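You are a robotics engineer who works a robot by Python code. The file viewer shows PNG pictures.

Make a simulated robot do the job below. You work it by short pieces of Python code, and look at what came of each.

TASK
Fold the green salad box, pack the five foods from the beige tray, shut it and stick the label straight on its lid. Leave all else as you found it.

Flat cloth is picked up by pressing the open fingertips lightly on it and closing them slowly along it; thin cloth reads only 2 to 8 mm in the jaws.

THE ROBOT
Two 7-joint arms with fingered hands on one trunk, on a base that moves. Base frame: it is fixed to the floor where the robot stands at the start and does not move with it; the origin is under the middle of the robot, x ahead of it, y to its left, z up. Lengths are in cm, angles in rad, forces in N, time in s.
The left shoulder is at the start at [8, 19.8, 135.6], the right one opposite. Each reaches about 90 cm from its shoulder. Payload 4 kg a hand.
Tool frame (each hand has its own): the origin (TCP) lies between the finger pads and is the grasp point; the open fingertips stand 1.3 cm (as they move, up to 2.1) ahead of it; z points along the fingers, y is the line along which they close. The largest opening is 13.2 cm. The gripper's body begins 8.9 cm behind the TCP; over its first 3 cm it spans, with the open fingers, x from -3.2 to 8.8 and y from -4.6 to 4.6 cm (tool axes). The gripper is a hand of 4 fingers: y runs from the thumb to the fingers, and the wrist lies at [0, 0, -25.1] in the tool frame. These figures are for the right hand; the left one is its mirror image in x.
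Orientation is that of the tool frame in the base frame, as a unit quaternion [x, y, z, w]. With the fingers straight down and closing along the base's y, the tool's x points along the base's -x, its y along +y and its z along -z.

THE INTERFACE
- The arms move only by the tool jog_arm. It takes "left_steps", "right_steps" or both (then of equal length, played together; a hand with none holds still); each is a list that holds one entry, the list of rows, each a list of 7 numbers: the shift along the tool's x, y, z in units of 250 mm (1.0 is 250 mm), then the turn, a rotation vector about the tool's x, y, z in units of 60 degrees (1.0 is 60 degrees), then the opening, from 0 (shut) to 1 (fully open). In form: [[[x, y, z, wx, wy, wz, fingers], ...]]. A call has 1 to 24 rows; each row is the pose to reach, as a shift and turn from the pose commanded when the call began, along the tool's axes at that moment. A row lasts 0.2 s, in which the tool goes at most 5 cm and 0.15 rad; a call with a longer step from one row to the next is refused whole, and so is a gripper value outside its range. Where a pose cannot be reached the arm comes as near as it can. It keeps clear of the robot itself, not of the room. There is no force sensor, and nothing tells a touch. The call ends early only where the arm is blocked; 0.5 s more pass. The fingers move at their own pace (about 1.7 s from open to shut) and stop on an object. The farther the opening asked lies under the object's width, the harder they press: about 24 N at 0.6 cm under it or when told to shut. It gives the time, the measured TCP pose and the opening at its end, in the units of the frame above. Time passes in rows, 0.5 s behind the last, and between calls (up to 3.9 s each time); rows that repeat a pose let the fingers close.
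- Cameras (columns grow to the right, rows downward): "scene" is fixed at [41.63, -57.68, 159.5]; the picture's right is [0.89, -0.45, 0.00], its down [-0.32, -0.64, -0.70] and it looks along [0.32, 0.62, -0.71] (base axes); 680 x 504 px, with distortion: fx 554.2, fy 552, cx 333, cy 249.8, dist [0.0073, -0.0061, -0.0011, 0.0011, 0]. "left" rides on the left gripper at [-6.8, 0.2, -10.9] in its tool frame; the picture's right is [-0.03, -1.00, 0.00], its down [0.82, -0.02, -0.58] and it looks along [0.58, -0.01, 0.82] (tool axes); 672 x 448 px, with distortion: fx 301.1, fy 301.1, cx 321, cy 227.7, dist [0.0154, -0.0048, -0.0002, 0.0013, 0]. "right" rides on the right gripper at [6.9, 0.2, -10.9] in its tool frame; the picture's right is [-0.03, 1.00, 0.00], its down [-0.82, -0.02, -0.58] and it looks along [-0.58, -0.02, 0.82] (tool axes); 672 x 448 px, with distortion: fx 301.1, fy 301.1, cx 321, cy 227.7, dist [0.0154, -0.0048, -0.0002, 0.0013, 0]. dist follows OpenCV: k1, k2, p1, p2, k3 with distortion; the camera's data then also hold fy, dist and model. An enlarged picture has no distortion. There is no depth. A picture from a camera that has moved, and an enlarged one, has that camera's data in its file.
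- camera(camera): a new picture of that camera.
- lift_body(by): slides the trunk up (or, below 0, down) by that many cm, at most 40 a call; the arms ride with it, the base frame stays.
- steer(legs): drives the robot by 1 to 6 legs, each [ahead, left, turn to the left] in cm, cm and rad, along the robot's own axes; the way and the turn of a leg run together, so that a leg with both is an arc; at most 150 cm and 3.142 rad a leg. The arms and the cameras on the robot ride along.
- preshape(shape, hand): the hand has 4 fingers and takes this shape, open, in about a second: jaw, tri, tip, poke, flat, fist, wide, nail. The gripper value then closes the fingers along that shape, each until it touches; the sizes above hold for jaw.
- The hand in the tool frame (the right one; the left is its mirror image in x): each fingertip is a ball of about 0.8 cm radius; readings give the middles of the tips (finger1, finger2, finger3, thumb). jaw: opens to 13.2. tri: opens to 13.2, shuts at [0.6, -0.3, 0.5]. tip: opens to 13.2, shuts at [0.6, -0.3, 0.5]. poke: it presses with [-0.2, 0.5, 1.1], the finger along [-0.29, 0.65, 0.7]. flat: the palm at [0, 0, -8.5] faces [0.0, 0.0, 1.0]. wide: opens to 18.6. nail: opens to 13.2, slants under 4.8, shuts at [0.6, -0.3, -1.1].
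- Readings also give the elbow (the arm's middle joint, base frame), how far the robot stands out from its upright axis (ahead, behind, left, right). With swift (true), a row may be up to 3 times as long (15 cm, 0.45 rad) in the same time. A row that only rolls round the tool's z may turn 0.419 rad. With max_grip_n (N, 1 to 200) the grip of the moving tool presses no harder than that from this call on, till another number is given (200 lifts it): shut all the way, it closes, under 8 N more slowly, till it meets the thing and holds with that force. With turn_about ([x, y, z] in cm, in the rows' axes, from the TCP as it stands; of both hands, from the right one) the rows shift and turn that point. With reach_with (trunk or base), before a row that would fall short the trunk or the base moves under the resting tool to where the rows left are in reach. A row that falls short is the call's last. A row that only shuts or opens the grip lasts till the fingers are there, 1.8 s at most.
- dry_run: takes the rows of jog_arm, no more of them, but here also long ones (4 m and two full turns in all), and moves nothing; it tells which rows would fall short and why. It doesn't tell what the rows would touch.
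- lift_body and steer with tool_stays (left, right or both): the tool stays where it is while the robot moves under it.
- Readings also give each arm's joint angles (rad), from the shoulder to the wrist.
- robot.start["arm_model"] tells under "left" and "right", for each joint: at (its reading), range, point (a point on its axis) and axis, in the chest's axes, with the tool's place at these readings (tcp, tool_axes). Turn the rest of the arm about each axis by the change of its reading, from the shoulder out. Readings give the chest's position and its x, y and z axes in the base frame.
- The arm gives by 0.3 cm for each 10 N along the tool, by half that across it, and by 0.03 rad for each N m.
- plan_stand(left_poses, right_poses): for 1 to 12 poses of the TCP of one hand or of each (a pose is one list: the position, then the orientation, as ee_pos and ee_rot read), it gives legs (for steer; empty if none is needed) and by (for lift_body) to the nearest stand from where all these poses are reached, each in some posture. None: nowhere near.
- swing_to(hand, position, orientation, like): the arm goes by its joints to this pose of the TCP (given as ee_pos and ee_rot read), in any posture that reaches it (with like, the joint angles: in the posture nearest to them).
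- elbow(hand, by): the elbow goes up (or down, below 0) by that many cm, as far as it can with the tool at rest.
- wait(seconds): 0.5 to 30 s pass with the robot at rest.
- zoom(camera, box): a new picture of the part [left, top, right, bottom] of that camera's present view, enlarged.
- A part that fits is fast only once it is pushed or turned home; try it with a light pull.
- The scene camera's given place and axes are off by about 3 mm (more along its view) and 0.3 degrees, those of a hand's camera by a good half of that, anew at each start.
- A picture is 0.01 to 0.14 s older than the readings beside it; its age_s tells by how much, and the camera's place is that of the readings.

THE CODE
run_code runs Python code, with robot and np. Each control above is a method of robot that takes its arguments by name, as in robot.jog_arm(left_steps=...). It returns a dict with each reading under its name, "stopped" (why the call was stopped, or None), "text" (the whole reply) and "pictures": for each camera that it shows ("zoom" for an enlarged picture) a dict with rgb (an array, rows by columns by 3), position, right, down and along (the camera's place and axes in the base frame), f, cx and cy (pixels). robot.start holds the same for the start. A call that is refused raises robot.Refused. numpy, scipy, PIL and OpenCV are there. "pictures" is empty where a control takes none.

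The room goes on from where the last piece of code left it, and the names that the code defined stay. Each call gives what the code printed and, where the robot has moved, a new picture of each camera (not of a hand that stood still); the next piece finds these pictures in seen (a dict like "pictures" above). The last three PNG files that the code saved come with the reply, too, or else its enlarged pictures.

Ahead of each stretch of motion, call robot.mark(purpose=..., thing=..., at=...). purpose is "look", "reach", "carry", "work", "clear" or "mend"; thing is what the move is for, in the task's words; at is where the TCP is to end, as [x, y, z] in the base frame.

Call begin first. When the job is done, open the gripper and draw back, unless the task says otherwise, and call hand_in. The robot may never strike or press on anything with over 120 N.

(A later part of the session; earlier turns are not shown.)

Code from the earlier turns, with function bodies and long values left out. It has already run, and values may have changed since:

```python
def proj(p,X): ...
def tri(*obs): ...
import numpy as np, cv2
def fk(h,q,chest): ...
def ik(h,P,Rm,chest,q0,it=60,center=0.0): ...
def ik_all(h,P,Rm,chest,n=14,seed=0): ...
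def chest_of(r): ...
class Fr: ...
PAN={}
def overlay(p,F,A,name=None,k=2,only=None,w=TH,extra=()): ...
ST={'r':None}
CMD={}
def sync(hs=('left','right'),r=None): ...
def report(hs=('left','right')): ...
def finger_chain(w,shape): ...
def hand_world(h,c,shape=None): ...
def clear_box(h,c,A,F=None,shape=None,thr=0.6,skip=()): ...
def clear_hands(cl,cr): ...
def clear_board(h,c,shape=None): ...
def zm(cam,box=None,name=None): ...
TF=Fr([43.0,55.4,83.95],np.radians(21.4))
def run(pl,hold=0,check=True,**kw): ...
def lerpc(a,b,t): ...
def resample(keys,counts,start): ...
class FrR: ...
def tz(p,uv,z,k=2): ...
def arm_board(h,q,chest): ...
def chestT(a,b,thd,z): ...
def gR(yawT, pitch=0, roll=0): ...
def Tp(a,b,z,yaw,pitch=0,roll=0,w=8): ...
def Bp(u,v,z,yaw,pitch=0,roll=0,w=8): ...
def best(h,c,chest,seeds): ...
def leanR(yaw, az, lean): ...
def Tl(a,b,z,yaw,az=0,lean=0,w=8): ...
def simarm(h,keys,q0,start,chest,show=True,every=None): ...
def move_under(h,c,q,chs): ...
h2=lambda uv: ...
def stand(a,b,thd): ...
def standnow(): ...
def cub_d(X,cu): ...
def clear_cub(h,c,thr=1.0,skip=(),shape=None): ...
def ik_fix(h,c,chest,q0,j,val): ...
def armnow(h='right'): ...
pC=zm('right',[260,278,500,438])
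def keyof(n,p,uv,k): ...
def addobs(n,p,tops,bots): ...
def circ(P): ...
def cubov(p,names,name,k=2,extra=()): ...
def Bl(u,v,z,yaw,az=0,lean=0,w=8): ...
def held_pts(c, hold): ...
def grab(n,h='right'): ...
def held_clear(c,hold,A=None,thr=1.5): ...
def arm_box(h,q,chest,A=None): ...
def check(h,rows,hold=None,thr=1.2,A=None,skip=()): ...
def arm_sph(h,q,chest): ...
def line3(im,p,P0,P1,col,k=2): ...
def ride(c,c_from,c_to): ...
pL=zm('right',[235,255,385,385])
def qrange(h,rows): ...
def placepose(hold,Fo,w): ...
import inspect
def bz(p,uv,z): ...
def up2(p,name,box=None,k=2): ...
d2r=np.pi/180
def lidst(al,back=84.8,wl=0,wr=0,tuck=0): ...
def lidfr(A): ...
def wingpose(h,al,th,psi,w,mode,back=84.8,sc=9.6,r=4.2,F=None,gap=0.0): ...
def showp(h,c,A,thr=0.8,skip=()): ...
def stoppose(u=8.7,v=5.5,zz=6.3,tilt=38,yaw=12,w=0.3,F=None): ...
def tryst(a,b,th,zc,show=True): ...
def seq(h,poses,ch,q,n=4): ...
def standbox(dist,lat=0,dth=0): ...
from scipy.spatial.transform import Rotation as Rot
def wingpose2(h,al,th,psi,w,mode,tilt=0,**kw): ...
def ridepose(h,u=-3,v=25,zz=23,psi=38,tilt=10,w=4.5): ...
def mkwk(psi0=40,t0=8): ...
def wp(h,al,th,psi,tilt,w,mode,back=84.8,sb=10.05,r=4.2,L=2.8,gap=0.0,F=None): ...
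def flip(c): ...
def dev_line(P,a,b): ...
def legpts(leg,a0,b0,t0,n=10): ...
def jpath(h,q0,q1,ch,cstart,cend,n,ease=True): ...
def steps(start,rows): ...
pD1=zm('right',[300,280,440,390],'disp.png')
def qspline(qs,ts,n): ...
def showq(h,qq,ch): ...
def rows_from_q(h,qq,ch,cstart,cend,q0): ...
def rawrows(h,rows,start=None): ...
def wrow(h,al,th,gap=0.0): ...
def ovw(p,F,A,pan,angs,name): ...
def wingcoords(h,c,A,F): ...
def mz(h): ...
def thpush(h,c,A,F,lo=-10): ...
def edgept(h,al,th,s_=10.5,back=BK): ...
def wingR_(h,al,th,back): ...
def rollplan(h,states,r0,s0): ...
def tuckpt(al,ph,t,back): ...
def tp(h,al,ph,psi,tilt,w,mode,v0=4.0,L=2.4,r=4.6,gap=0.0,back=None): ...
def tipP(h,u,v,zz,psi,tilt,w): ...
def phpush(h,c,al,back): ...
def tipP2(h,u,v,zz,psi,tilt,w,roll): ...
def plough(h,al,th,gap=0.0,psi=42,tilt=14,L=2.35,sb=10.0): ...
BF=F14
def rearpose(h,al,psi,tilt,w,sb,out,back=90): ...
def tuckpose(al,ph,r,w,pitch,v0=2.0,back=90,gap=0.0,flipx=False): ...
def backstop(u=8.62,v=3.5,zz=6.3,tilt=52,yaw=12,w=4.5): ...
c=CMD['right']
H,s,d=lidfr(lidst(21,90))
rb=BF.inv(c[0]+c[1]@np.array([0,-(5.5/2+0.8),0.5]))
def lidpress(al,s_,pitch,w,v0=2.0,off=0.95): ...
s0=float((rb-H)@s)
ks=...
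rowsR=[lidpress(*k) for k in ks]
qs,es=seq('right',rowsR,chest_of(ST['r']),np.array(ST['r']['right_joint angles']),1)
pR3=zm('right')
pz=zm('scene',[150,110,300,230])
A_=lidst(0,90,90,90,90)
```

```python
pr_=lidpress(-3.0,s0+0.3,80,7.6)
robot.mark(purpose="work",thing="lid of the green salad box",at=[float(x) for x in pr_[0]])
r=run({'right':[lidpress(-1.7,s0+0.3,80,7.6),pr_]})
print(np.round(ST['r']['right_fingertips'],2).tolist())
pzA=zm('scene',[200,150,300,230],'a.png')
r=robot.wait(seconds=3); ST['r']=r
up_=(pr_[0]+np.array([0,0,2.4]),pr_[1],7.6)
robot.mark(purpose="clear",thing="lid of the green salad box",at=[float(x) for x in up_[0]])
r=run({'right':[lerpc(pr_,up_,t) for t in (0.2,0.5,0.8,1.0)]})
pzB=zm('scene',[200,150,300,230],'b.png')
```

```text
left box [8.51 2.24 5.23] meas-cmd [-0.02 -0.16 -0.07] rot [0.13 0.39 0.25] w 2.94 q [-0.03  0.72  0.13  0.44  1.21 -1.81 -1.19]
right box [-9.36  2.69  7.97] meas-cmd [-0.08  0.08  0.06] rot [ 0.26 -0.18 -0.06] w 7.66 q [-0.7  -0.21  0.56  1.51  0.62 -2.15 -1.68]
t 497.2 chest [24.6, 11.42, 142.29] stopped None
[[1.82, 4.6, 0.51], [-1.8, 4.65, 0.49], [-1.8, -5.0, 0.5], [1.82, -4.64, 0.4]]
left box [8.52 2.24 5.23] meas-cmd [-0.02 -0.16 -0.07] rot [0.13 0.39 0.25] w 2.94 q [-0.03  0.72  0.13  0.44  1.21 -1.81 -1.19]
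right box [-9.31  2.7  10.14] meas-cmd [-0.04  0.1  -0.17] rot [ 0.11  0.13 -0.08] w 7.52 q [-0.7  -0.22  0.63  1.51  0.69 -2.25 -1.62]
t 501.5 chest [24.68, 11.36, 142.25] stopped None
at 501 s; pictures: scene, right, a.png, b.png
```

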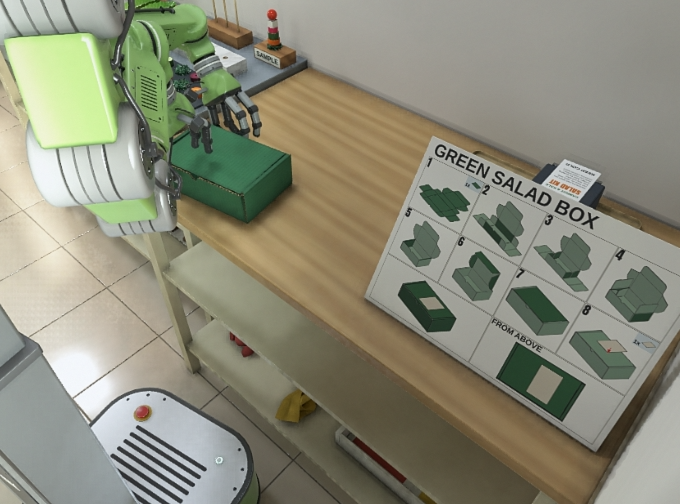

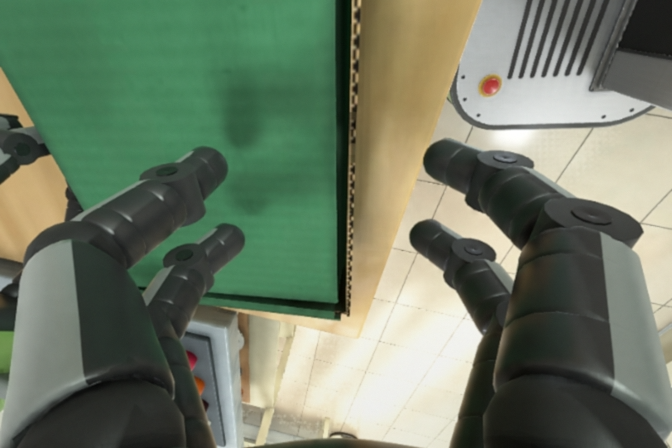

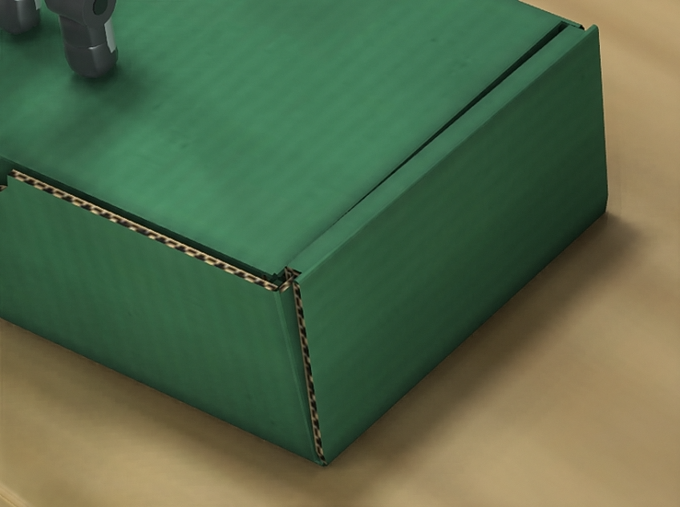

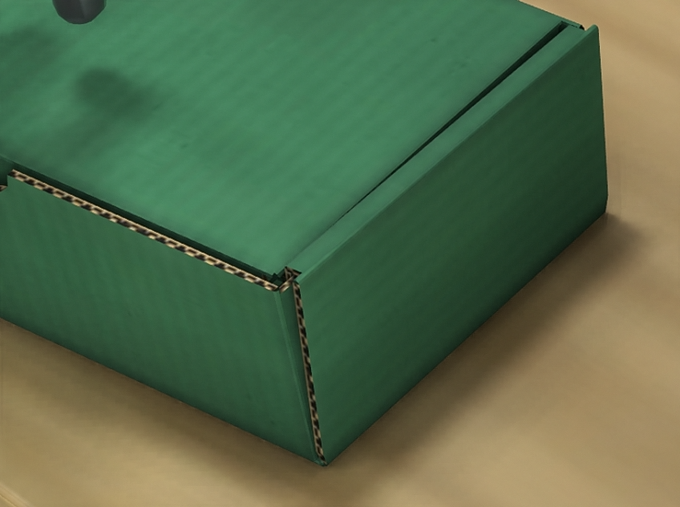

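```python
for k in ['pT1','pT2','pT3','pT4','pT5','pT6','pT7','pT8','pT9','pT10','pT11','pT12','pL','pC','pD1','pS','pw','psb','pBz']:
    v=globals()[k]; P=np.array([ [58.6,-77.4,8.2],[47.0,-85.5,8.1]])
    uv=[np.round(np.ravel(proj(v,TF.o+TF.R@x)),0).tolist() for x in P]
    print(k,np.round(TF.inv(np.array(v['position'])),1),np.round(TF.R.T@np.array(v['along']),2),round(v['f']),uv)
up2(pL,'a.png'); up2(pC,'b.png')
pDs=zm('scene',[525,145,625,215],'c.png')
```

```text
pT1 [ 10.8 -40.   27.8] [ 0.81 -0.56 -0.17] 301 [[304.0, 186.0], [233.0, 179.0]]
pT2 [ 34.2 -84.8  23.5] [ 0.4  -0.02 -0.92] 301 [[427.0, 434.0], [318.0, 315.0]]
pT3 [ 34.7 -84.6  17.8] [ 0.38 -0.02 -0.92] 301 [[461.0, 537.0], [313.0, 397.0]]
pT4 [ 34.8 -84.7  14.6] [ 0.38 -0.02 -0.92] 301 [[489.0, 621.0], [312.0, 475.0]]
pT5 [ 35.3 -67.2  32.1] [ 0.14  0.55 -0.82] 301 [[-59.0, -135.0], [64.0, -417.0]]
pT6 [ 50.  -98.9  21.7] [ 0.23  0.53 -0.82] 301 [[276.0, 360.0], [441.0, 299.0]]
pT7 [ 50.2 -99.2  13.6] [ 0.17  0.55 -0.82] 301 [[223.0, 484.0], [457.0, 452.0]]
pT8 [ 50.2 -99.2  13.6] [ 0.17  0.55 -0.82] 301 [[224.0, 484.0], [456.0, 452.0]]
pT9 [ 40.6 -68.7  18.3] [ 0.63  0.2  -0.75] 301 [[79.0, 302.0], [-290.0, 22.0]]
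pT10 [ 40.7 -69.3  12.5] [ 0.63  0.2  -0.75] 301 [[10.0, 419.0], [862.0, 292.0]]
pT11 [ 30.6 -62.3  19.4] [ 0.45 -0.28 -0.85] 301 [[313.0, 473.0], [153.0, 418.0]]
pT12 [ 31.6 -74.5  20.2] [ 0.34  0.   -0.94] 301 [[273.0, 545.0], [116.0, 416.0]]
pL [ 50.  -98.9  21.7] [ 0.23  0.53 -0.82] 1042 [[218.0, 361.0], [787.0, 153.0]]
pC [ 34.2 -84.8  23.5] [ 0.4  -0.02 -0.92] 848 [[468.0, 434.0], [163.0, 104.0]]
pD1 [ 11.  -44.8  26.2] [ 0.47 -0.57 -0.67] 1230 [[522.0, 333.0], [196.0, 328.0]]
pS [ -42.4 -104.3   75.8] [ 0.52  0.47 -0.71] 1866 [[352.0, 91.0], [395.0, 243.0]]
pw [ -42.4 -104.3   75.8] [ 0.52  0.47 -0.71] 1706 [[318.0, -565.0], [358.0, -426.0]]
psb [ -42.4 -104.3   75.8] [ 0.52  0.47 -0.71] 1648 [[1182.0, 289.0], [1220.0, 423.0]]
pBz [ 34.2 -84.8  23.5] [ 0.4  -0.02 -0.92] 1350 [[1104.0, 727.0], [618.0, 201.0]]
at 501 s; pictures: a.png, b.png, c.png
```

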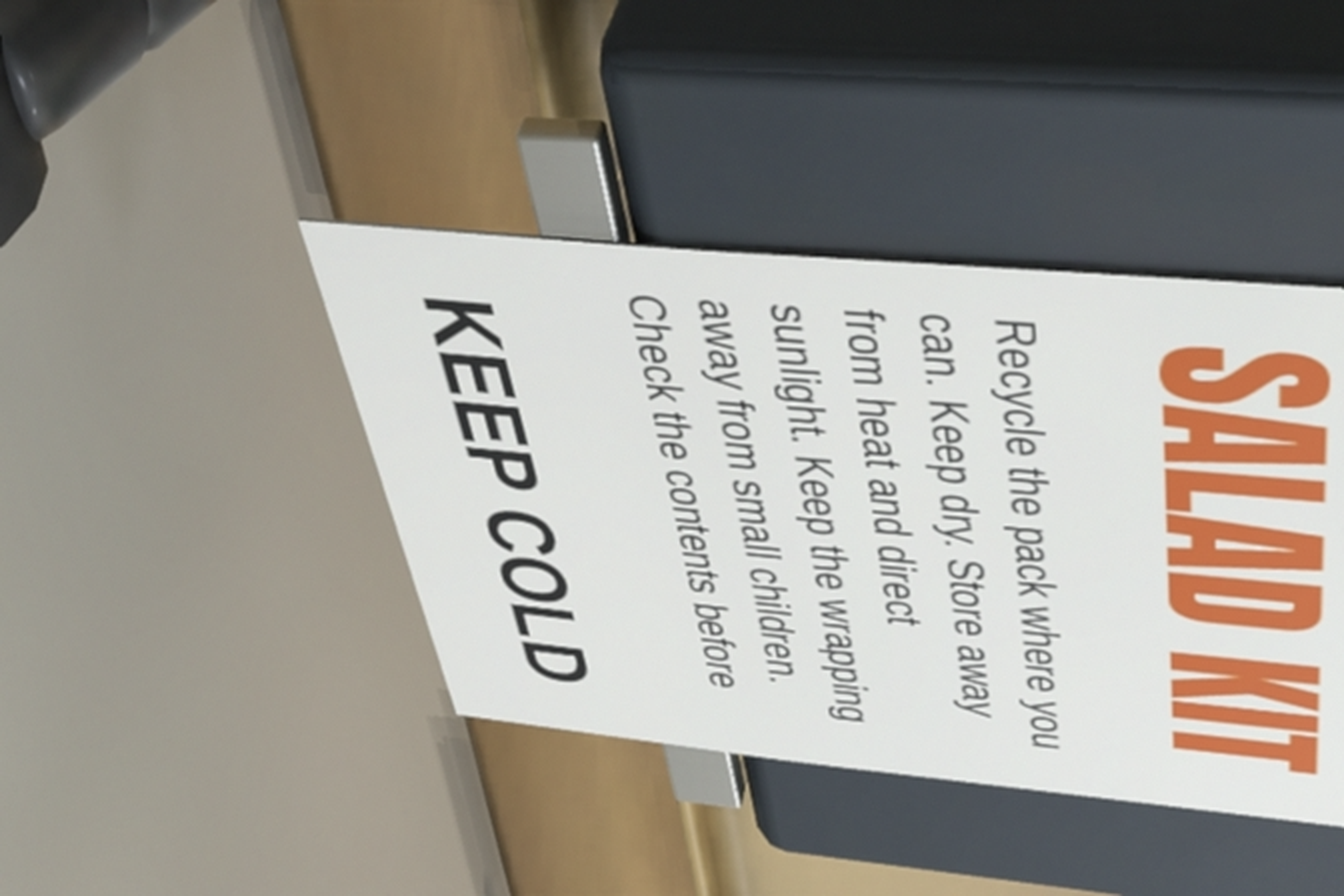

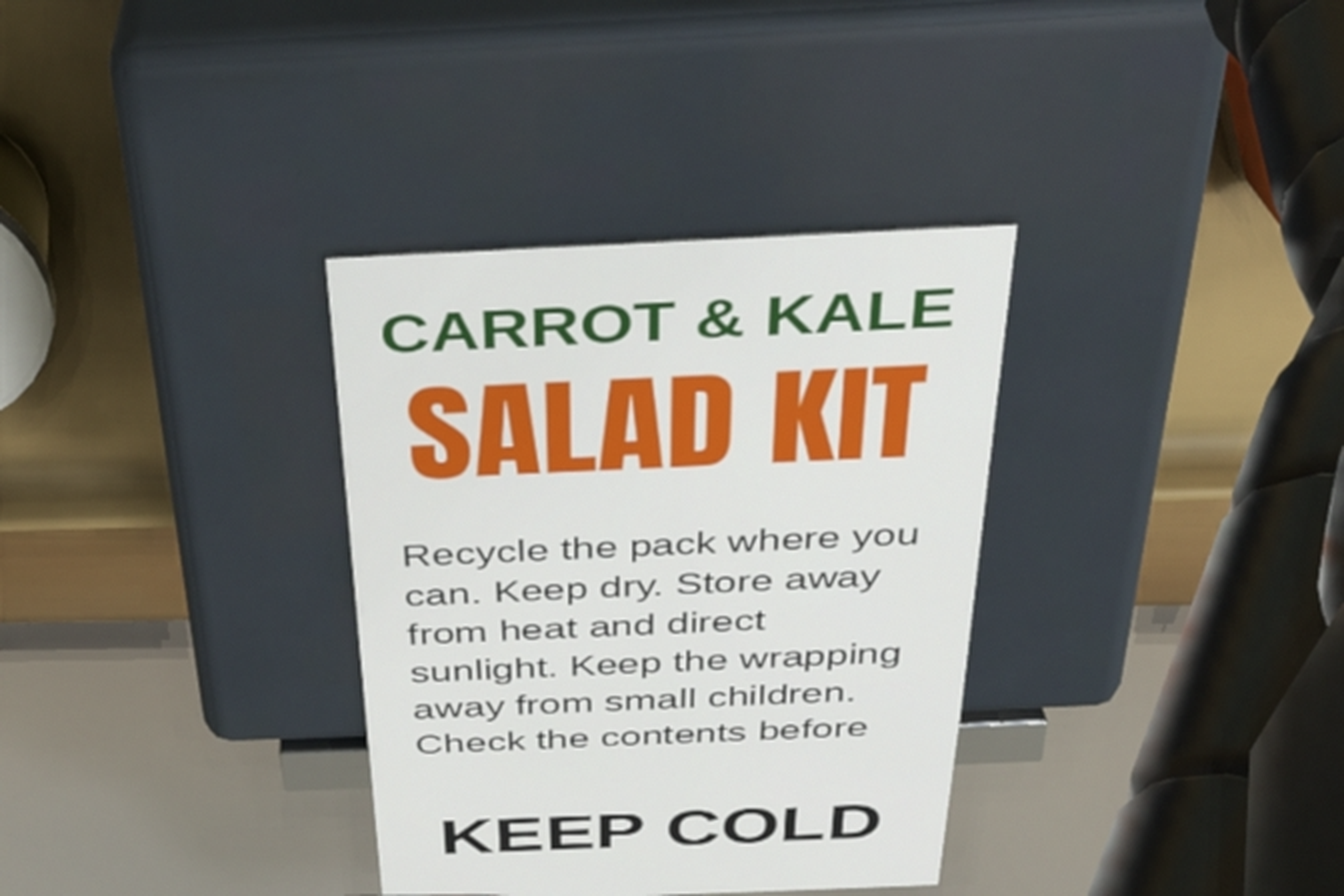

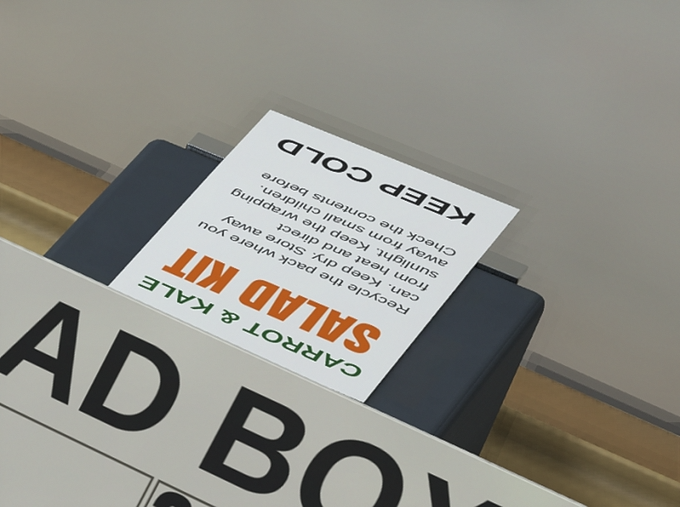

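```python
def T_(P): return np.round(TF.inv(np.array(P[0] if isinstance(P,tuple) else P)),2)
print(tri((pL,150,110),(pD1,396,381),(pDs,519,209)))
cs={'freeR':[(pL,150,110),(pD1,396,381),(pDs,519,209)],'freeL':[(pL,229,357),(pC,469.5,442),(pD1,524,334),(pDs,270,110)],'frontR':[(pC,163,129.5),(pD1,207,333)],'frontL':[(pC,509,112),(pD1,331,281)]}
LC={k:T_(tri(*v)) for k,v in cs.items()}; print(LC)
for z in (7.9,8.1): print(z,'bar',tz(pL,(520,135),z),tz(pL,(598,135),z),tz(pL,(678,800),z),tz(pC,(283,788),z),tz(pC,(1043,757),z))
print('wall foot',tz(pL,(330,215),0.15),tz(pL,(500,860),0.15),tz(pL,(285,0),0.15))
```

```text
(array([128.81,  -2.47,  92.02]), [0.11944123685926994, 0.2961345307585141, 0.24595853069332033])
{'freeR': array([ 58.78, -85.19,   8.07]), 'freeL': array([ 58.5 , -77.51,   8.17]), 'frontR': array([ 47.64, -85.52,   8.2 ]), 'frontL': array([ 47.22, -77.75,   8.37])}
7.9 bar [ 56.26 -86.35   7.9 ] [ 55.5  -86.42   7.9 ] [ 55.91 -76.07   7.9 ] [ 57.14 -86.46   7.9 ] [ 56.75 -76.06   7.9 ]
8.1 bar [ 56.17 -86.53   8.1 ] [ 55.42 -86.6    8.1 ] [ 55.82 -76.4    8.1 ] [ 56.85 -86.44   8.1 ] [ 56.46 -76.17   8.1 ]
wall foot [ 63.19 -77.38   0.15] [ 63.22 -60.3    0.15] [ 63.   -81.53   0.15]
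at 501 s; pictures: none, as the robot has not moved
```

```python
LZ=8.15; lc=np.array([53.03,-81.5]); lyaw=2.3   # centre, heading of the length axis (toward the free end)
LL,LW=11.25,7.72
def labelF(c2,yaw,z): return Fr(TF.o+TF.R@np.array([c2[0],c2[1],z]),TF.th+yaw*d2r)
LF=labelF(lc,lyaw,LZ)
def edgegrip(Lo,Lx,Ly,Lz,lam,w,t=1.15,dz=0.0):
    """near pair on the label's long edges, t from its free end; hand leans by lam toward the label's other end, camera on that side"""
    z=Lx*np.sin(lam*d2r)-Lz*np.cos(lam*d2r); x=-Lx*np.cos(lam*d2r)-Lz*np.sin(lam*d2r)
    G=Lo+Lx*(LL/2-t)+Lz*dz
    return (G-x*1.8-z*0.5,np.column_stack([x,np.cross(z,x),z]),w)
lam=20
PK=edgegrip(LF.o,*LF.R.T,lam,9.5)
def placeL(tiltdeg=4,lift=0.0,turn=True,F=None,zl=7.65):
    F=F or BF
    sg=-1 if turn else 1
    Lx=F.R@np.array([sg*np.cos(tiltdeg*d2r),0,np.sin(tiltdeg*d2r)]); Ly=F.R[:,1]*sg; Lz=np.cross(Lx,Ly)
    far=F.o+F.R@np.array([-sg*LL/2,-2.0,zl+lift])
    return edgegrip(far+Lx*LL/2,Lx,Ly,Lz,lam,7.2)
PLC=placeL()
print(np.round(TF.inv(PK[0]),1),np.round(TF.inv(PK[0]-25.1*PK[1][:,2]),1),np.round(BF.inv(PLC[0]),1),np.round(TF.inv(PLC[0]-25.1*PLC[1][:,2]),1))
def up(c,dz): return (c[0]+np.array([0,0,dz]),c[1],c[2])
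for a,b,th in ((-26,-72,80),(-26,-66,80),(-25,-70,90),(-27,-72,65),(-27,-78,70),(-27.5,-70,50)):
  for zc in (143,138):
    ch=chestT(a,b,th,zc); out_=[]
    for c in (PK,PLC):
        sols=[s_ for s_ in ik_all('right',c[0],c[1],ch)]
        qs=[np.array(s_[0] if isinstance(s_,tuple) else s_) for s_ in sols]
        out_.append([(np.round(q,2).tolist(),arm_board('right',q,ch)[0]) for q in qs if q[5]<0][:1])
    print((a,b,th,zc),out_)
```

```text
[ 59.  -81.3   9.2] [ 50.4 -81.6  32.8] [-5.9 -2.   9.5] [ 17.3 -25.   32.7]
(-26, -72, 80, 143) [[([1.64, 0.79, 0.1, 0.58, 0.48, -1.34, -1.51], 6.4)], [([0.31, 0.2, 0.55, 0.93, 1.33, -2.49, -2.72], 19.5)]]
(-26, -72, 80, 138) [[([1.64, 0.68, 0.31, 0.64, 0.55, -1.54, -1.42], 2.6)], [([0.31, 0.09, 0.9, 0.75, 1.43, -2.6, -2.62], 18.8)]]
(-26, -66, 80, 143) [[([1.74, 1.05, -0.12, 0.41, 0.48, -1.19, -1.69], 9.6)], [([0.38, -0.12, 0.9, 0.9, 1.34, -2.53, -2.76], 21.3)]]
(-26, -66, 80, 138) [[([1.74, 0.83, 0.19, 0.54, 0.56, -1.46, -1.56], 4.6)], []]
(-25, -70, 90, 143) [[], []]
(-25, -70, 90, 138) [[], [([0.55, -0.21, 1.21, 0.71, 1.42, -2.61, -2.68], 20.7)]]
(-27, -72, 65, 143) [[([1.28, 0.74, 0.15, 0.6, 0.45, -1.36, -1.39], 5.7)], [([0.01, 0.6, 0.07, 0.96, 1.25, -2.37, -2.79], 19.0)]]
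(-27, -72, 65, 138) [[([1.28, 0.64, 0.35, 0.65, 0.52, -1.54, -1.31], 2.2)], [([0.01, 0.47, 0.41, 0.86, 1.41, -2.57, -2.6], 17.7)]]
(-27, -78, 70, 143) [[([1.3, 0.69, 0.19, 0.62, 0.43, -1.37, -1.31], 5.2)], [([0.07, 0.85, -0.06, 0.7, 1.09, -2.13, -2.97], 20.1)]]
(-27, -78, 70, 138) [[([1.3, 0.6, 0.4, 0.65, 0.49, -1.55, -1.23], 1.9)], [([0.07, 0.78, 0.04, 0.86, 1.29, -2.42, -2.71], 17.7)]]
(-27.5, -70, 50, 143) [[([0.96, 0.87, 0.02, 0.56, 0.41, -1.29, -1.35], 6.8)], [([-0.25, 0.85, -0.06, 0.7, 1.09, -2.14, -2.99], 20.9)]]
(-27.5, -70, 50, 138) [[([0.96, 0.76, 0.19, 0.68, 0.49, -1.52, -1.26], 2.5)], [([-0.25, 0.76, 0.08, 0.82, 1.29, -2.42, -2.74], 18.6)]]
at 501 s; pictures: none, as the robot has not moved
```

```python
ASH=lidst(-1.5,90,90,90,90)
ch1=chest_of(ST['r']); standnow(); S1=(-27.7,-70.0,68.0); chS=chestT(*S1,143.0)
cR=CMD['right']; cL=CMD['left']; qR=np.array(ST['r']['right_joint angles']); qL=np.array(ST['r']['left_joint angles'])
# right: up and toward the right
qRr=np.array([0.0,-0.1,0.75,1.45,0.6,-2.3,-1.55]); o=fk('right',qRr,ch1); RR=(o[0],o[1],9.5); print('R ride',np.round(TF.inv(RR[0]),1),np.round(TF.R.T@RR[1][:,2],2))
r1=(cR[0]+np.array([0,0,4.5]),cR[1],7.8); q1,_,_=ik('right',r1[0],r1[1],ch1,qR)
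rowsR=[lerpc(cR,r1,0.45),r1]+jpath('right',q1,qRr,ch1,r1,RR,10,ease=False)
# left: back, up, toward the robot
l1=(cL[0]+BF.R@np.array([1.8,1.5,4.0]),cL[1],3.5); l2=(cL[0]+BF.R@np.array([0.5,7,12.0]),cL[1],4.0)
LP=(BF.o+BF.R@np.array([-6,20,22.]),Rot.from_rotvec(BF.R[:,1]*(-25*d2r)).as_matrix()@cL[1],5.0)
rowsL=resample([l1,l2,LP],[2,3,7],cL)
print(steps(cR,rowsR),steps(cL,rowsL),[clear_box('right',c,ASH,BF,thr=1.5) for c in rowsR[:4]],[clear_box('left',c,ASH,BF,thr=1.5) for c in rowsL[:6]],min(clear_hands(a_,b_)[0] for a_,b_ in zip(rowsL,rowsR)))
qs,es=seq('left',rowsL,ch1,qL,2); qLp=qs[-1]; print('L',np.round(qLp,2),es.max(),qs[:,1].min())
print([np.round(TF.inv(c[0]),0).tolist() for c in rowsR])
leg=stand(*S1); print(leg)
for s_ in legpts(leg,-33.33+0.6,-34.28,11.7):
    ch=chestT(*s_,143); print(np.round(s_,1),np.round(TF.inv(ride(RR,ch1,ch)[0]),0),arm_board('right',qRr,ch),np.round(TF.inv(ride(LP,ch1,ch)[0]),0))
```

```text
stand [-33.31 -34.27] 11.7 chest z 142.25 R shoulder [-21.4 -52.2  58.3] L shoulder [-29.5 -13.3  58.3]
R ride [ 24.8 -48.5  19.1] [ 0.3  -0.17 -0.94]
[3.54 0.08] [3.27 0.06] [{}, {}, {}, {}] [{'back': (1.1, 'tip-'), 'lid': (1.24, 'tip+')}, {}, {}, {}, {}, {}] 7.0
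L [ 0.52 -0.6   1.34  1.19  1.84 -2.64 -0.94] 0.0018380217623110216 -0.6018520129166888
[[5.0, -23.0, 12.0], [5.0, -23.0, 15.0], [8.0, -25.0, 15.0], [11.0, -26.0, 16.0], [13.0, -28.0, 16.0], [15.0, -31.0, 16.0], [17.0, -33.0, 17.0], [19.0, -36.0, 17.0], [21.0, -39.0, 18.0], [22.0, -42.0, 18.0], [24.0, -45.0, 19.0], [25.0, -49.0, 19.0]]
[-19.362646784038915, -32.307620637459266, 0.9823243512829308]
[-33.8 -37.9  17.3] [ 25. -46.  20.] (19.5, 'wr') [ 0. -5. 23.]
[-34.5 -41.6  23. ] [ 25. -44.  20.] (21.2, 'wr') [-4. -6. 23.]
[-34.8 -45.3  28.6] [ 25. -42.  20.] (22.8, 'wr') [-8. -6. 23.]
[-34.8 -49.1  34.2] [ 24. -40.  20.] (24.3, 'elb') [-12.  -8.  23.]
[-34.4 -52.8  39.8] [ 23. -38.  20.] (23.9, 'elb') [-16.  -9.  23.]
[-33.6 -56.5  45.5] [ 22. -36.  20.] (23.6, 'elb') [-19. -12.  23.]
[-32.5 -60.1  51.1] [ 21. -34.  20.] (22.5, 'up2') [-23. -14.  23.]
[-31.1 -63.6  56.7] [ 20. -33.  20.] (21.3, 'up2') [-26. -17.  23.]
[-29.2 -66.9  62.4] [ 18. -31.  20.] (20.2, 'up2') [-29. -20.  23.]
[-27.1 -70.   68. ] [ 17. -30.  20.] (19.0, 'up2') [-31. -23.  23.]
at 501 s; pictures: none, as the robot has not moved
```

```python
LP=(BF.o+BF.R@np.array([1,19,21.]),Rot.from_rotvec(BF.R[:,1]*(-25*d2r)).as_matrix()@cL[1],5.0)
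rowsL=resample([l1,l2,LP],[2,3,7],cL)
qs,es=seq('left',rowsL,ch1,qL,2); print('L',np.round(qs[-1],2),es.max(),qs[:,1].min())
robot.mark(purpose="clear",thing="green salad box",at=[float(x) for x in RR[0]])
r=run({'left':rowsL,'right':rowsR})
pShut=zm('scene',[140,110,310,235],'a.png')
if r['stopped'] is None:
    robot.mark(purpose="reach",thing="label",at=[float(x) for x in PK[0]])
    r=robot.steer(legs=[[float(x) for x in stand(*S1)]]); sync(r=r); print(r['stopped']); standnow(); report()
```

```text
L [ 0.4  -0.29  1.13  1.09  1.69 -2.47 -1.  ] 0.0018380217623110216 -0.2929710122615537
left box [-0.01 18.94 21.29] meas-cmd [ 0.03 -0.09  0.09] rot [ 0.34  0.09 -0.19] w 4.82 q [ 0.39 -0.23  0.98  1.22  1.76 -2.55 -0.89]
right box [  3.82 -26.71  19.03] meas-cmd [-0.14  0.   -0.03] rot [ 0.1  -0.02 -0.09] w 9.36 q [ 0.01 -0.1   0.72  1.48  0.61 -2.31 -1.55]
t 504.9 chest [24.43, 11.44, 142.14] stopped None
None
stand [-27.63 -69.65] 69.3 chest z 142.27 R shoulder [ -6.1 -69.1  58.3] L shoulder [-43.3 -55.2  58.3]
left box [-41.32  16.29  21.24] meas-cmd [0. 0. 0.] rot [0. 0. 0.] w 4.82 q [ 0.39 -0.23  0.98  1.22  1.76 -2.55 -0.89]
right box [-0.58 -4.68 18.96] meas-cmd [0. 0. 0.] rot [0. 0. 0.] w 9.36 q [ 0.01 -0.1   0.72  1.48  0.61 -2.31 -1.55]
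t 508.4 chest [42.79, -19.31, 142.27] stopped None
at 508 s; pictures: scene, right, left, a.png
```

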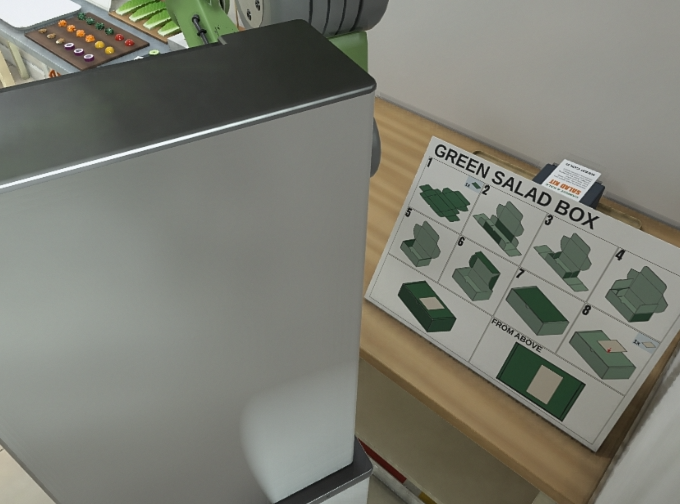

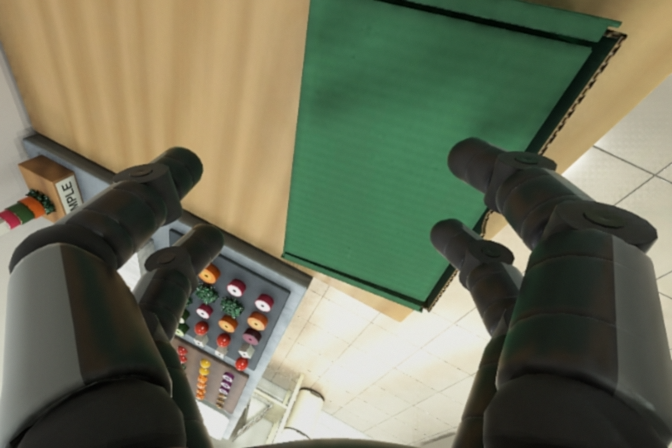

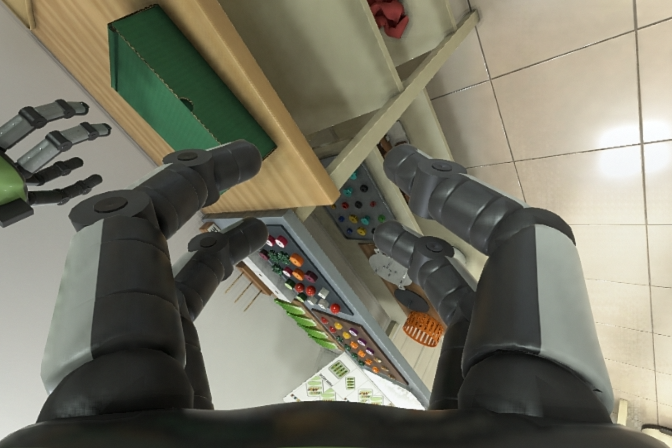

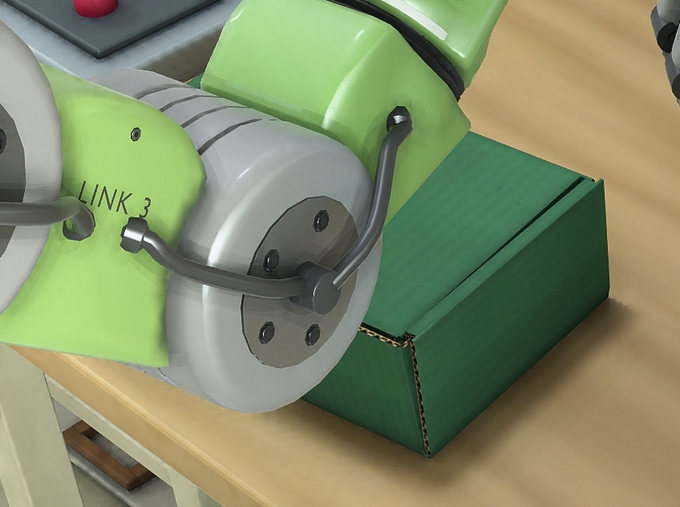

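```python
pB1=seen['right']; pBL=seen['left']
overlay(pB1,BF,ASH,'a.png',only=['lid','front','topL','topR','back'])
ch2=chest_of(ST['r']); qR=np.array(ST['r']['right_joint angles']); cR=CMD['right']
HOV=(PK[0]+TF.R@np.array([-2.6,0,7.0]),PK[1],10.0)
qH,e,er=ik('right',HOV[0],HOV[1],ch2,np.array([1.3,0.6,0.3,0.7,0.45,-1.5,-1.35])); print('qH',np.round(qH,2),e,er)
qm1=np.array([0.42,0.38,0.45,1.05,0.6,-1.95,-1.5]); qm2=np.array([0.9,0.72,0.25,0.75,0.52,-1.6,-1.42])
qq=qspline([qR,qm1,qm2,qH],[0,0.33,0.66,1],22)
rowsR=rows_from_q('right',qq,ch2,cR,HOV,qR); print(steps(cR,rowsR))
qs,es=seq('right',rowsR,ch2,qR,1)
for c,q in list(zip(rowsR,qs))[1::2]: print(np.round(TF.inv(c[0]),1),np.round(q,2),arm_board('right',q,ch2),clear_board('right',c),clear_cub('right',c) if False else '')
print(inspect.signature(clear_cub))
```

```text
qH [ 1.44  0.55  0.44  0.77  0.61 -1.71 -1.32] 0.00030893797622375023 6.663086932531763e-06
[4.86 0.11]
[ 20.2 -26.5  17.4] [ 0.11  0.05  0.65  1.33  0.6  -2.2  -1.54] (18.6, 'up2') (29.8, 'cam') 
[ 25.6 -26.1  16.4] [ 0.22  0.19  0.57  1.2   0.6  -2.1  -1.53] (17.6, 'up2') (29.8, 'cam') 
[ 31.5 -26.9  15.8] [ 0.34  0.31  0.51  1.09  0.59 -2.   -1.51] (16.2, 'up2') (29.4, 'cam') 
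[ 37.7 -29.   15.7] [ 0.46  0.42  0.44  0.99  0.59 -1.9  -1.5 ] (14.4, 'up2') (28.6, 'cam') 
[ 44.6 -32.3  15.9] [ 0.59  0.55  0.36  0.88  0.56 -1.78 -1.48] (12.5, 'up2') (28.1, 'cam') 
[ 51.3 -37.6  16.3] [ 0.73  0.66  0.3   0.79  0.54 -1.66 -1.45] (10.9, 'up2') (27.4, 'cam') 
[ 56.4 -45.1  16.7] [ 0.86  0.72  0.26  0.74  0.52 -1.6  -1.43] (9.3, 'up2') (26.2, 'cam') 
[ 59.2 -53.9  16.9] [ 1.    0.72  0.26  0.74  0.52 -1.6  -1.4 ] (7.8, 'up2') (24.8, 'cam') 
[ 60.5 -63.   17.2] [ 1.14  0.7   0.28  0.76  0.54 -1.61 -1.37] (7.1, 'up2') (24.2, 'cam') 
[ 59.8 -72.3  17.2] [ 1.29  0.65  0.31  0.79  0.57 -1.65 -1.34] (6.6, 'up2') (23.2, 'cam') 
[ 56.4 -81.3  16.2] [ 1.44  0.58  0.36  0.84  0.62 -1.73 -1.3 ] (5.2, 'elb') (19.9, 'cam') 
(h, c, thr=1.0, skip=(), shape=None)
at 508 s; pictures: a.png
```

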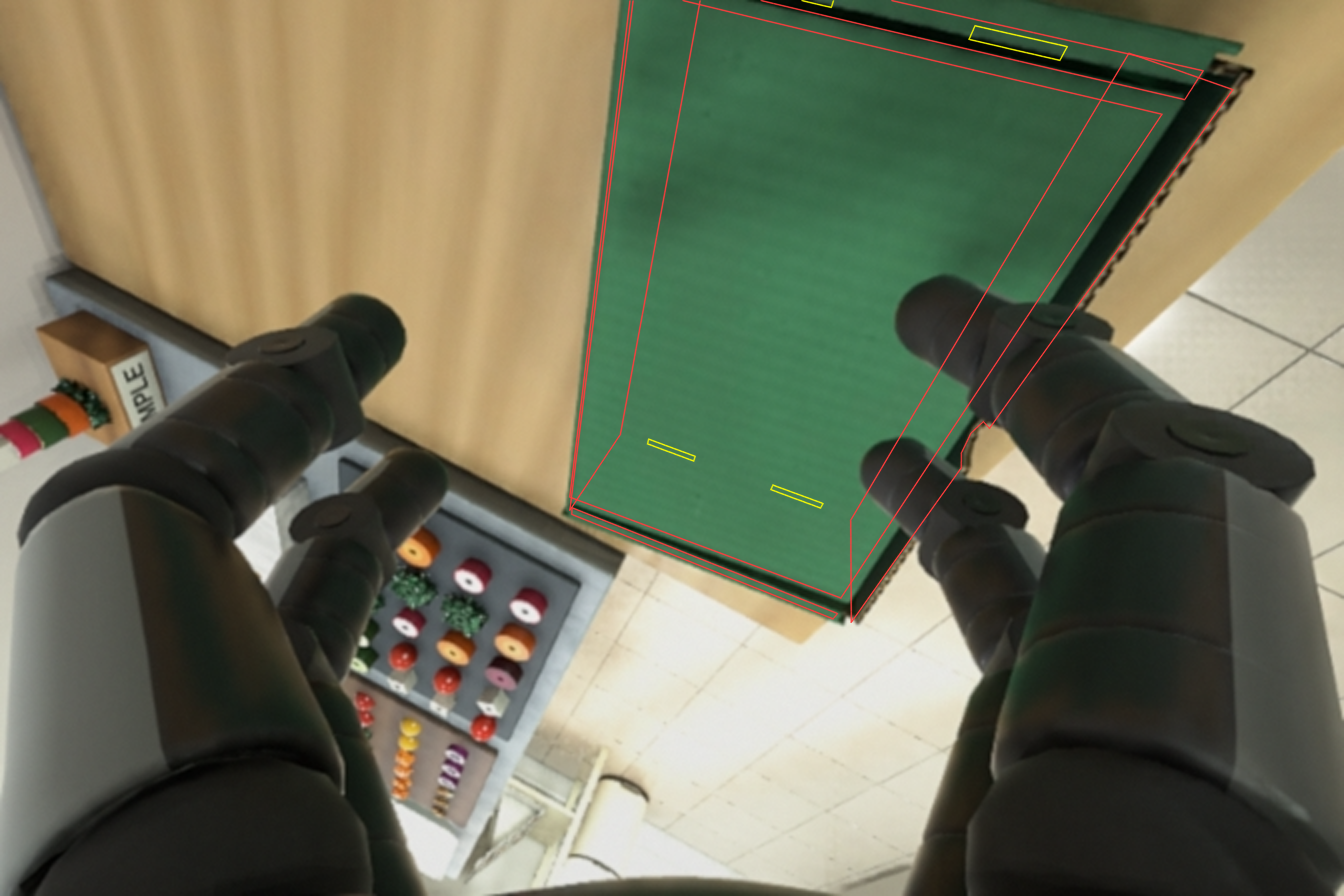

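```python
qm1=np.array([0.42,0.3,0.55,1.1,0.6,-2.05,-1.5]); qm2=np.array([0.9,0.55,0.42,0.9,0.56,-1.85,-1.42])
qq=qspline([qR,qm1,qm2,qH],[0,0.33,0.66,1],22)
rowsR=rows_from_q('right',qq,ch2,cR,HOV,qR); print(steps(cR,rowsR))
def wallgap(h,c):
    P,rad,nm=hand_world(h,c); a=np.array([TF.inv(p)[0] for p in P])+rad
    blk=TF.inv(c[0]+c[1]@np.array([-6.8,0,-16]))[0]
    return round(63.0-max(a.max(),blk),1)
qs,es=seq('right',rowsR,ch2,qR,1)
for c,q in list(zip(rowsR,qs))[1::2]: print(np.round(TF.inv(c[0]),1),arm_board('right',q,ch2),'wall',wallgap('right',c),clear_cub('right',c,thr=4,skip=('wall','kale','tub','carrot','walnuts')),clear_box('right',c,ASH,BF,thr=5))
print('pick wall',wallgap('right',PK))
o=robot.dry_run(right_steps=[rawrows('right',rowsR+[PK])]); print(o['text'])
```

```text
[4.33 0.1 ]
[ 20.3 -27.   18.1] (18.6, 'up2') wall 36.1 {} {}
[ 25.8 -27.1  17.7] (17.6, 'up2') wall 30.8 {} {}
[ 31.5 -28.5  17.6] (16.1, 'up2') wall 25.0 {} {}
[ 37.4 -31.3  17.9] (14.2, 'up2') wall 19.0 {} {}
[ 43.6 -35.3  18.7] (12.2, 'up2') wall 12.8 {} {}
[ 49.4 -41.   19.6] (10.2, 'up2') wall 7.2 {} {}
[ 53.6 -48.1  19.6] (8.2, 'up2') wall 3.4 {} {}
[ 55.8 -56.   18.3] (6.5, 'elb') wall 1.6 {} {}
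[ 57.  -64.3  17.2] (5.5, 'elb') wall 1.2 {} {}
[ 57.2 -72.7  16.5] (5.3, 'elb') wall 1.9 {} {}
[ 56.4 -81.3  16.2] (5.2, 'elb') wall 3.7 {} {}
pick wall 1.1
every row is in reach
right fingertips at the last pose, as now bent (base frame): [[123.9, 5.7, 91.9], [127.0, 7.0, 93.1], [131.4, -3.1, 93.1], [128.3, -4.5, 91.8]]
at 508 s; pictures: scene
```

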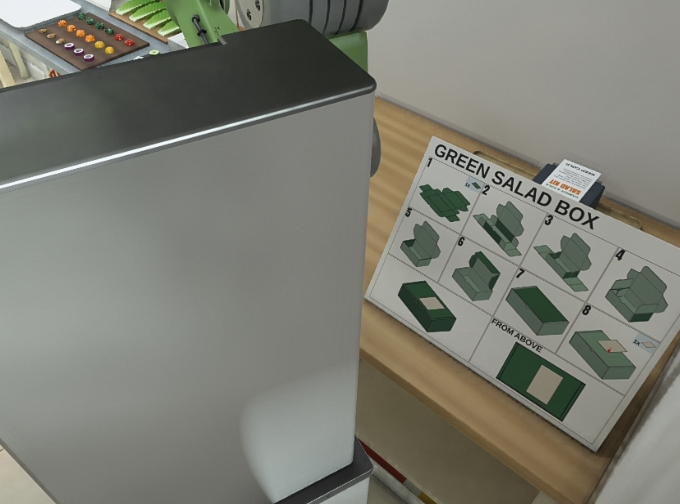

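```python
import inspect
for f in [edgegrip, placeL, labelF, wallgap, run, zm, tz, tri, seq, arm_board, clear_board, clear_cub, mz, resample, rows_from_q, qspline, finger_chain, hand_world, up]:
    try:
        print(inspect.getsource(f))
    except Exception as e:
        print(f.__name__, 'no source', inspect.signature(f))
report()
for c in rowsR:
    print(np.round(T_(c[0]),1), round(c[2],1), np.round(wallgap('right',c),1))
zm('scene',name='s.png'); zm('right',name='r.png')
```

```text
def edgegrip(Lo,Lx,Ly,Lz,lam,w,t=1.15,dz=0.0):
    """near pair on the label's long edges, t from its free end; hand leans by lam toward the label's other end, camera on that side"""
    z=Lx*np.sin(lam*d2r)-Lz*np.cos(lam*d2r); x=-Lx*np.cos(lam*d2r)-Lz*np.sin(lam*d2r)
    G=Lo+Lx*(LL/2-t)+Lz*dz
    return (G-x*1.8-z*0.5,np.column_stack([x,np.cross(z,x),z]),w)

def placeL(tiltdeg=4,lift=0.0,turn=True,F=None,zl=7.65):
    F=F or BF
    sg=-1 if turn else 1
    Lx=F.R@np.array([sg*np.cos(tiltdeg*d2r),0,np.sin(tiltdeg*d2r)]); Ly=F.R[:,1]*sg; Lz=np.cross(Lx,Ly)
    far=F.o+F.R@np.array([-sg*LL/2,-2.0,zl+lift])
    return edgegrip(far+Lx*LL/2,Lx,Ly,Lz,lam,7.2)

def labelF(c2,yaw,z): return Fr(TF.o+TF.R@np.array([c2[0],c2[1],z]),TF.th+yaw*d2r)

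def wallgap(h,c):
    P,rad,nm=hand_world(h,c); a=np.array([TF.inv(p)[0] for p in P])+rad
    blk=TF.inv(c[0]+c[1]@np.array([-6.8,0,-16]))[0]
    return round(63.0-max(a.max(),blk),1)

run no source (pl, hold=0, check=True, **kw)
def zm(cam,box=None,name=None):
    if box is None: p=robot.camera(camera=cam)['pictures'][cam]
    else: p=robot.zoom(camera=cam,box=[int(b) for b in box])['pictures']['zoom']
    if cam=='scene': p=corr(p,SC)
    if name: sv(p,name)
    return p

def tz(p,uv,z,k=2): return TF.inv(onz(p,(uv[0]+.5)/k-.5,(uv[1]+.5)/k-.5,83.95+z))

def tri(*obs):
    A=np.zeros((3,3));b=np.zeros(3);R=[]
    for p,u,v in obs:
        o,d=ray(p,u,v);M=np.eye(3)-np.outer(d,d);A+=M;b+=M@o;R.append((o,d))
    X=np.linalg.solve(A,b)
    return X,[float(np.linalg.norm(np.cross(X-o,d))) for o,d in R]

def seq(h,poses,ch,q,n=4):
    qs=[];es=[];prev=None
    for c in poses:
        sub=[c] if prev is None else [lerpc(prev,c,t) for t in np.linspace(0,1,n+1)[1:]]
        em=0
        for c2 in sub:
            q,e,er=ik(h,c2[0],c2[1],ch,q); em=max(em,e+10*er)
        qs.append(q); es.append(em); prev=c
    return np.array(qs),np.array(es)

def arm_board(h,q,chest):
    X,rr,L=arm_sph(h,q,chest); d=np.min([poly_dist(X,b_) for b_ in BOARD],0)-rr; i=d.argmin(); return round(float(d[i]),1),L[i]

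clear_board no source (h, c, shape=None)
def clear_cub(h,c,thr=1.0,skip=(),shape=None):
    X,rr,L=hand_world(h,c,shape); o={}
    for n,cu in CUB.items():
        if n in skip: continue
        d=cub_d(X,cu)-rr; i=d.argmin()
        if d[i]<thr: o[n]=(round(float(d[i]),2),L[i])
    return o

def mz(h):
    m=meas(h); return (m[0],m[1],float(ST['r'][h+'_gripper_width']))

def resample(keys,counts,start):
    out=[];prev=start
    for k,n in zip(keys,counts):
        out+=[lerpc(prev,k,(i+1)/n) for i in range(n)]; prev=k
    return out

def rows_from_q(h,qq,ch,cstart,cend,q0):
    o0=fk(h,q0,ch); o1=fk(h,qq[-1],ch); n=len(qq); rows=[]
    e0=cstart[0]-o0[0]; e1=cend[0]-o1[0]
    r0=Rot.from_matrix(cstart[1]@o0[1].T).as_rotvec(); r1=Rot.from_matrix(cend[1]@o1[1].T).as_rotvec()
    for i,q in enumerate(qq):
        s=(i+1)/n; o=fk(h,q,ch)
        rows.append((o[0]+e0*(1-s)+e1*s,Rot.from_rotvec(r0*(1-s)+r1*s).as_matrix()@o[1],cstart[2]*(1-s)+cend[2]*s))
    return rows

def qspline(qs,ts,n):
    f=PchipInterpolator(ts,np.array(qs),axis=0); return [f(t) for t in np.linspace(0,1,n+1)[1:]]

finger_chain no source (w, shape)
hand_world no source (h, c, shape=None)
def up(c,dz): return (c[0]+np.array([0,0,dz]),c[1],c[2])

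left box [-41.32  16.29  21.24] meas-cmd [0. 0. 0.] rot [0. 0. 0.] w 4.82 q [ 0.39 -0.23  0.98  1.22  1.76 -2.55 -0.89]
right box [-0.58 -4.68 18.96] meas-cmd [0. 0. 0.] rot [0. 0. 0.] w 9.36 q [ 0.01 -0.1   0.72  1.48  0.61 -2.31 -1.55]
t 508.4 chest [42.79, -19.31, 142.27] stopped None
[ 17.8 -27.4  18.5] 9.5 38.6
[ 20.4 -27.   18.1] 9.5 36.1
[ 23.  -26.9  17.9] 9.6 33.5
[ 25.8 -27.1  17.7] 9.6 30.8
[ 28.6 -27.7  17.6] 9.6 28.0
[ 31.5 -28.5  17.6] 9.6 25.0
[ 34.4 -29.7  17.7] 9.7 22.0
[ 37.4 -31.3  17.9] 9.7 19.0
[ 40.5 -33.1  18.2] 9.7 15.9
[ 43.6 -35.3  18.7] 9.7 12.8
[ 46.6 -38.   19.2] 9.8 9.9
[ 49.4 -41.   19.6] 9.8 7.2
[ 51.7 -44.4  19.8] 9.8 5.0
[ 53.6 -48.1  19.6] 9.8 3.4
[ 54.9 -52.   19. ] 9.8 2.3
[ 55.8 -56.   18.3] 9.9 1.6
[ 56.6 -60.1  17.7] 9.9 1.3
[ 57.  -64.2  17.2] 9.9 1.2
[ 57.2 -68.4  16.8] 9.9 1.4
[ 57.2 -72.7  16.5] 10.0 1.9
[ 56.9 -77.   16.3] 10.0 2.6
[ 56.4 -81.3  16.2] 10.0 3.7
at 508 s; pictures: s.png, r.png
```

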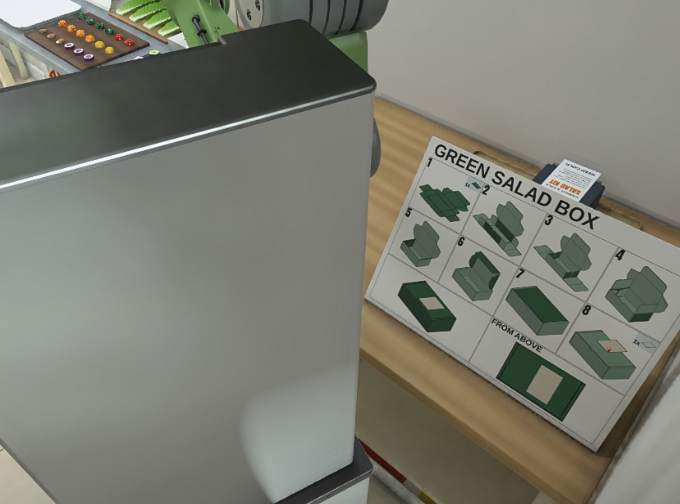

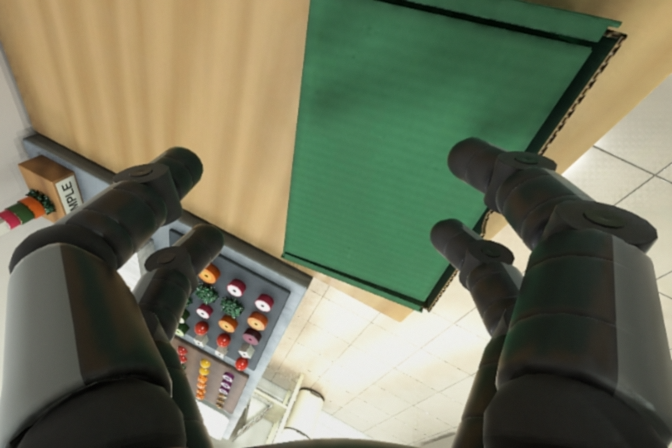

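```python
p1=zm('scene',[470,290,670,440],name='z1.png'); p2=zm('scene',[515,135,625,225],name='z2.png')
print(BF.o,BF.th/d2r, PAN.keys())
for k in ['lid']:
    print(k,PAN[k])
```

```text
[63.55 37.96 84.15] 30.370046221803396 dict_keys(['base', 'front', 'back', 'lid', 'tuck', 'earFL', 'earBL', 'sideL', 'topL', 'inL', 'wingL', 'earFR', 'earBR', 'sideR', 'topR', 'inR', 'wingR'])
lid ('back', (15.1, 0), (1, 0), [(15.1, -11.0), (15.1, 11.0), (30.05, 11.0), (30.05, -11.0)])
at 508 s; pictures: z1.png, z2.png
```

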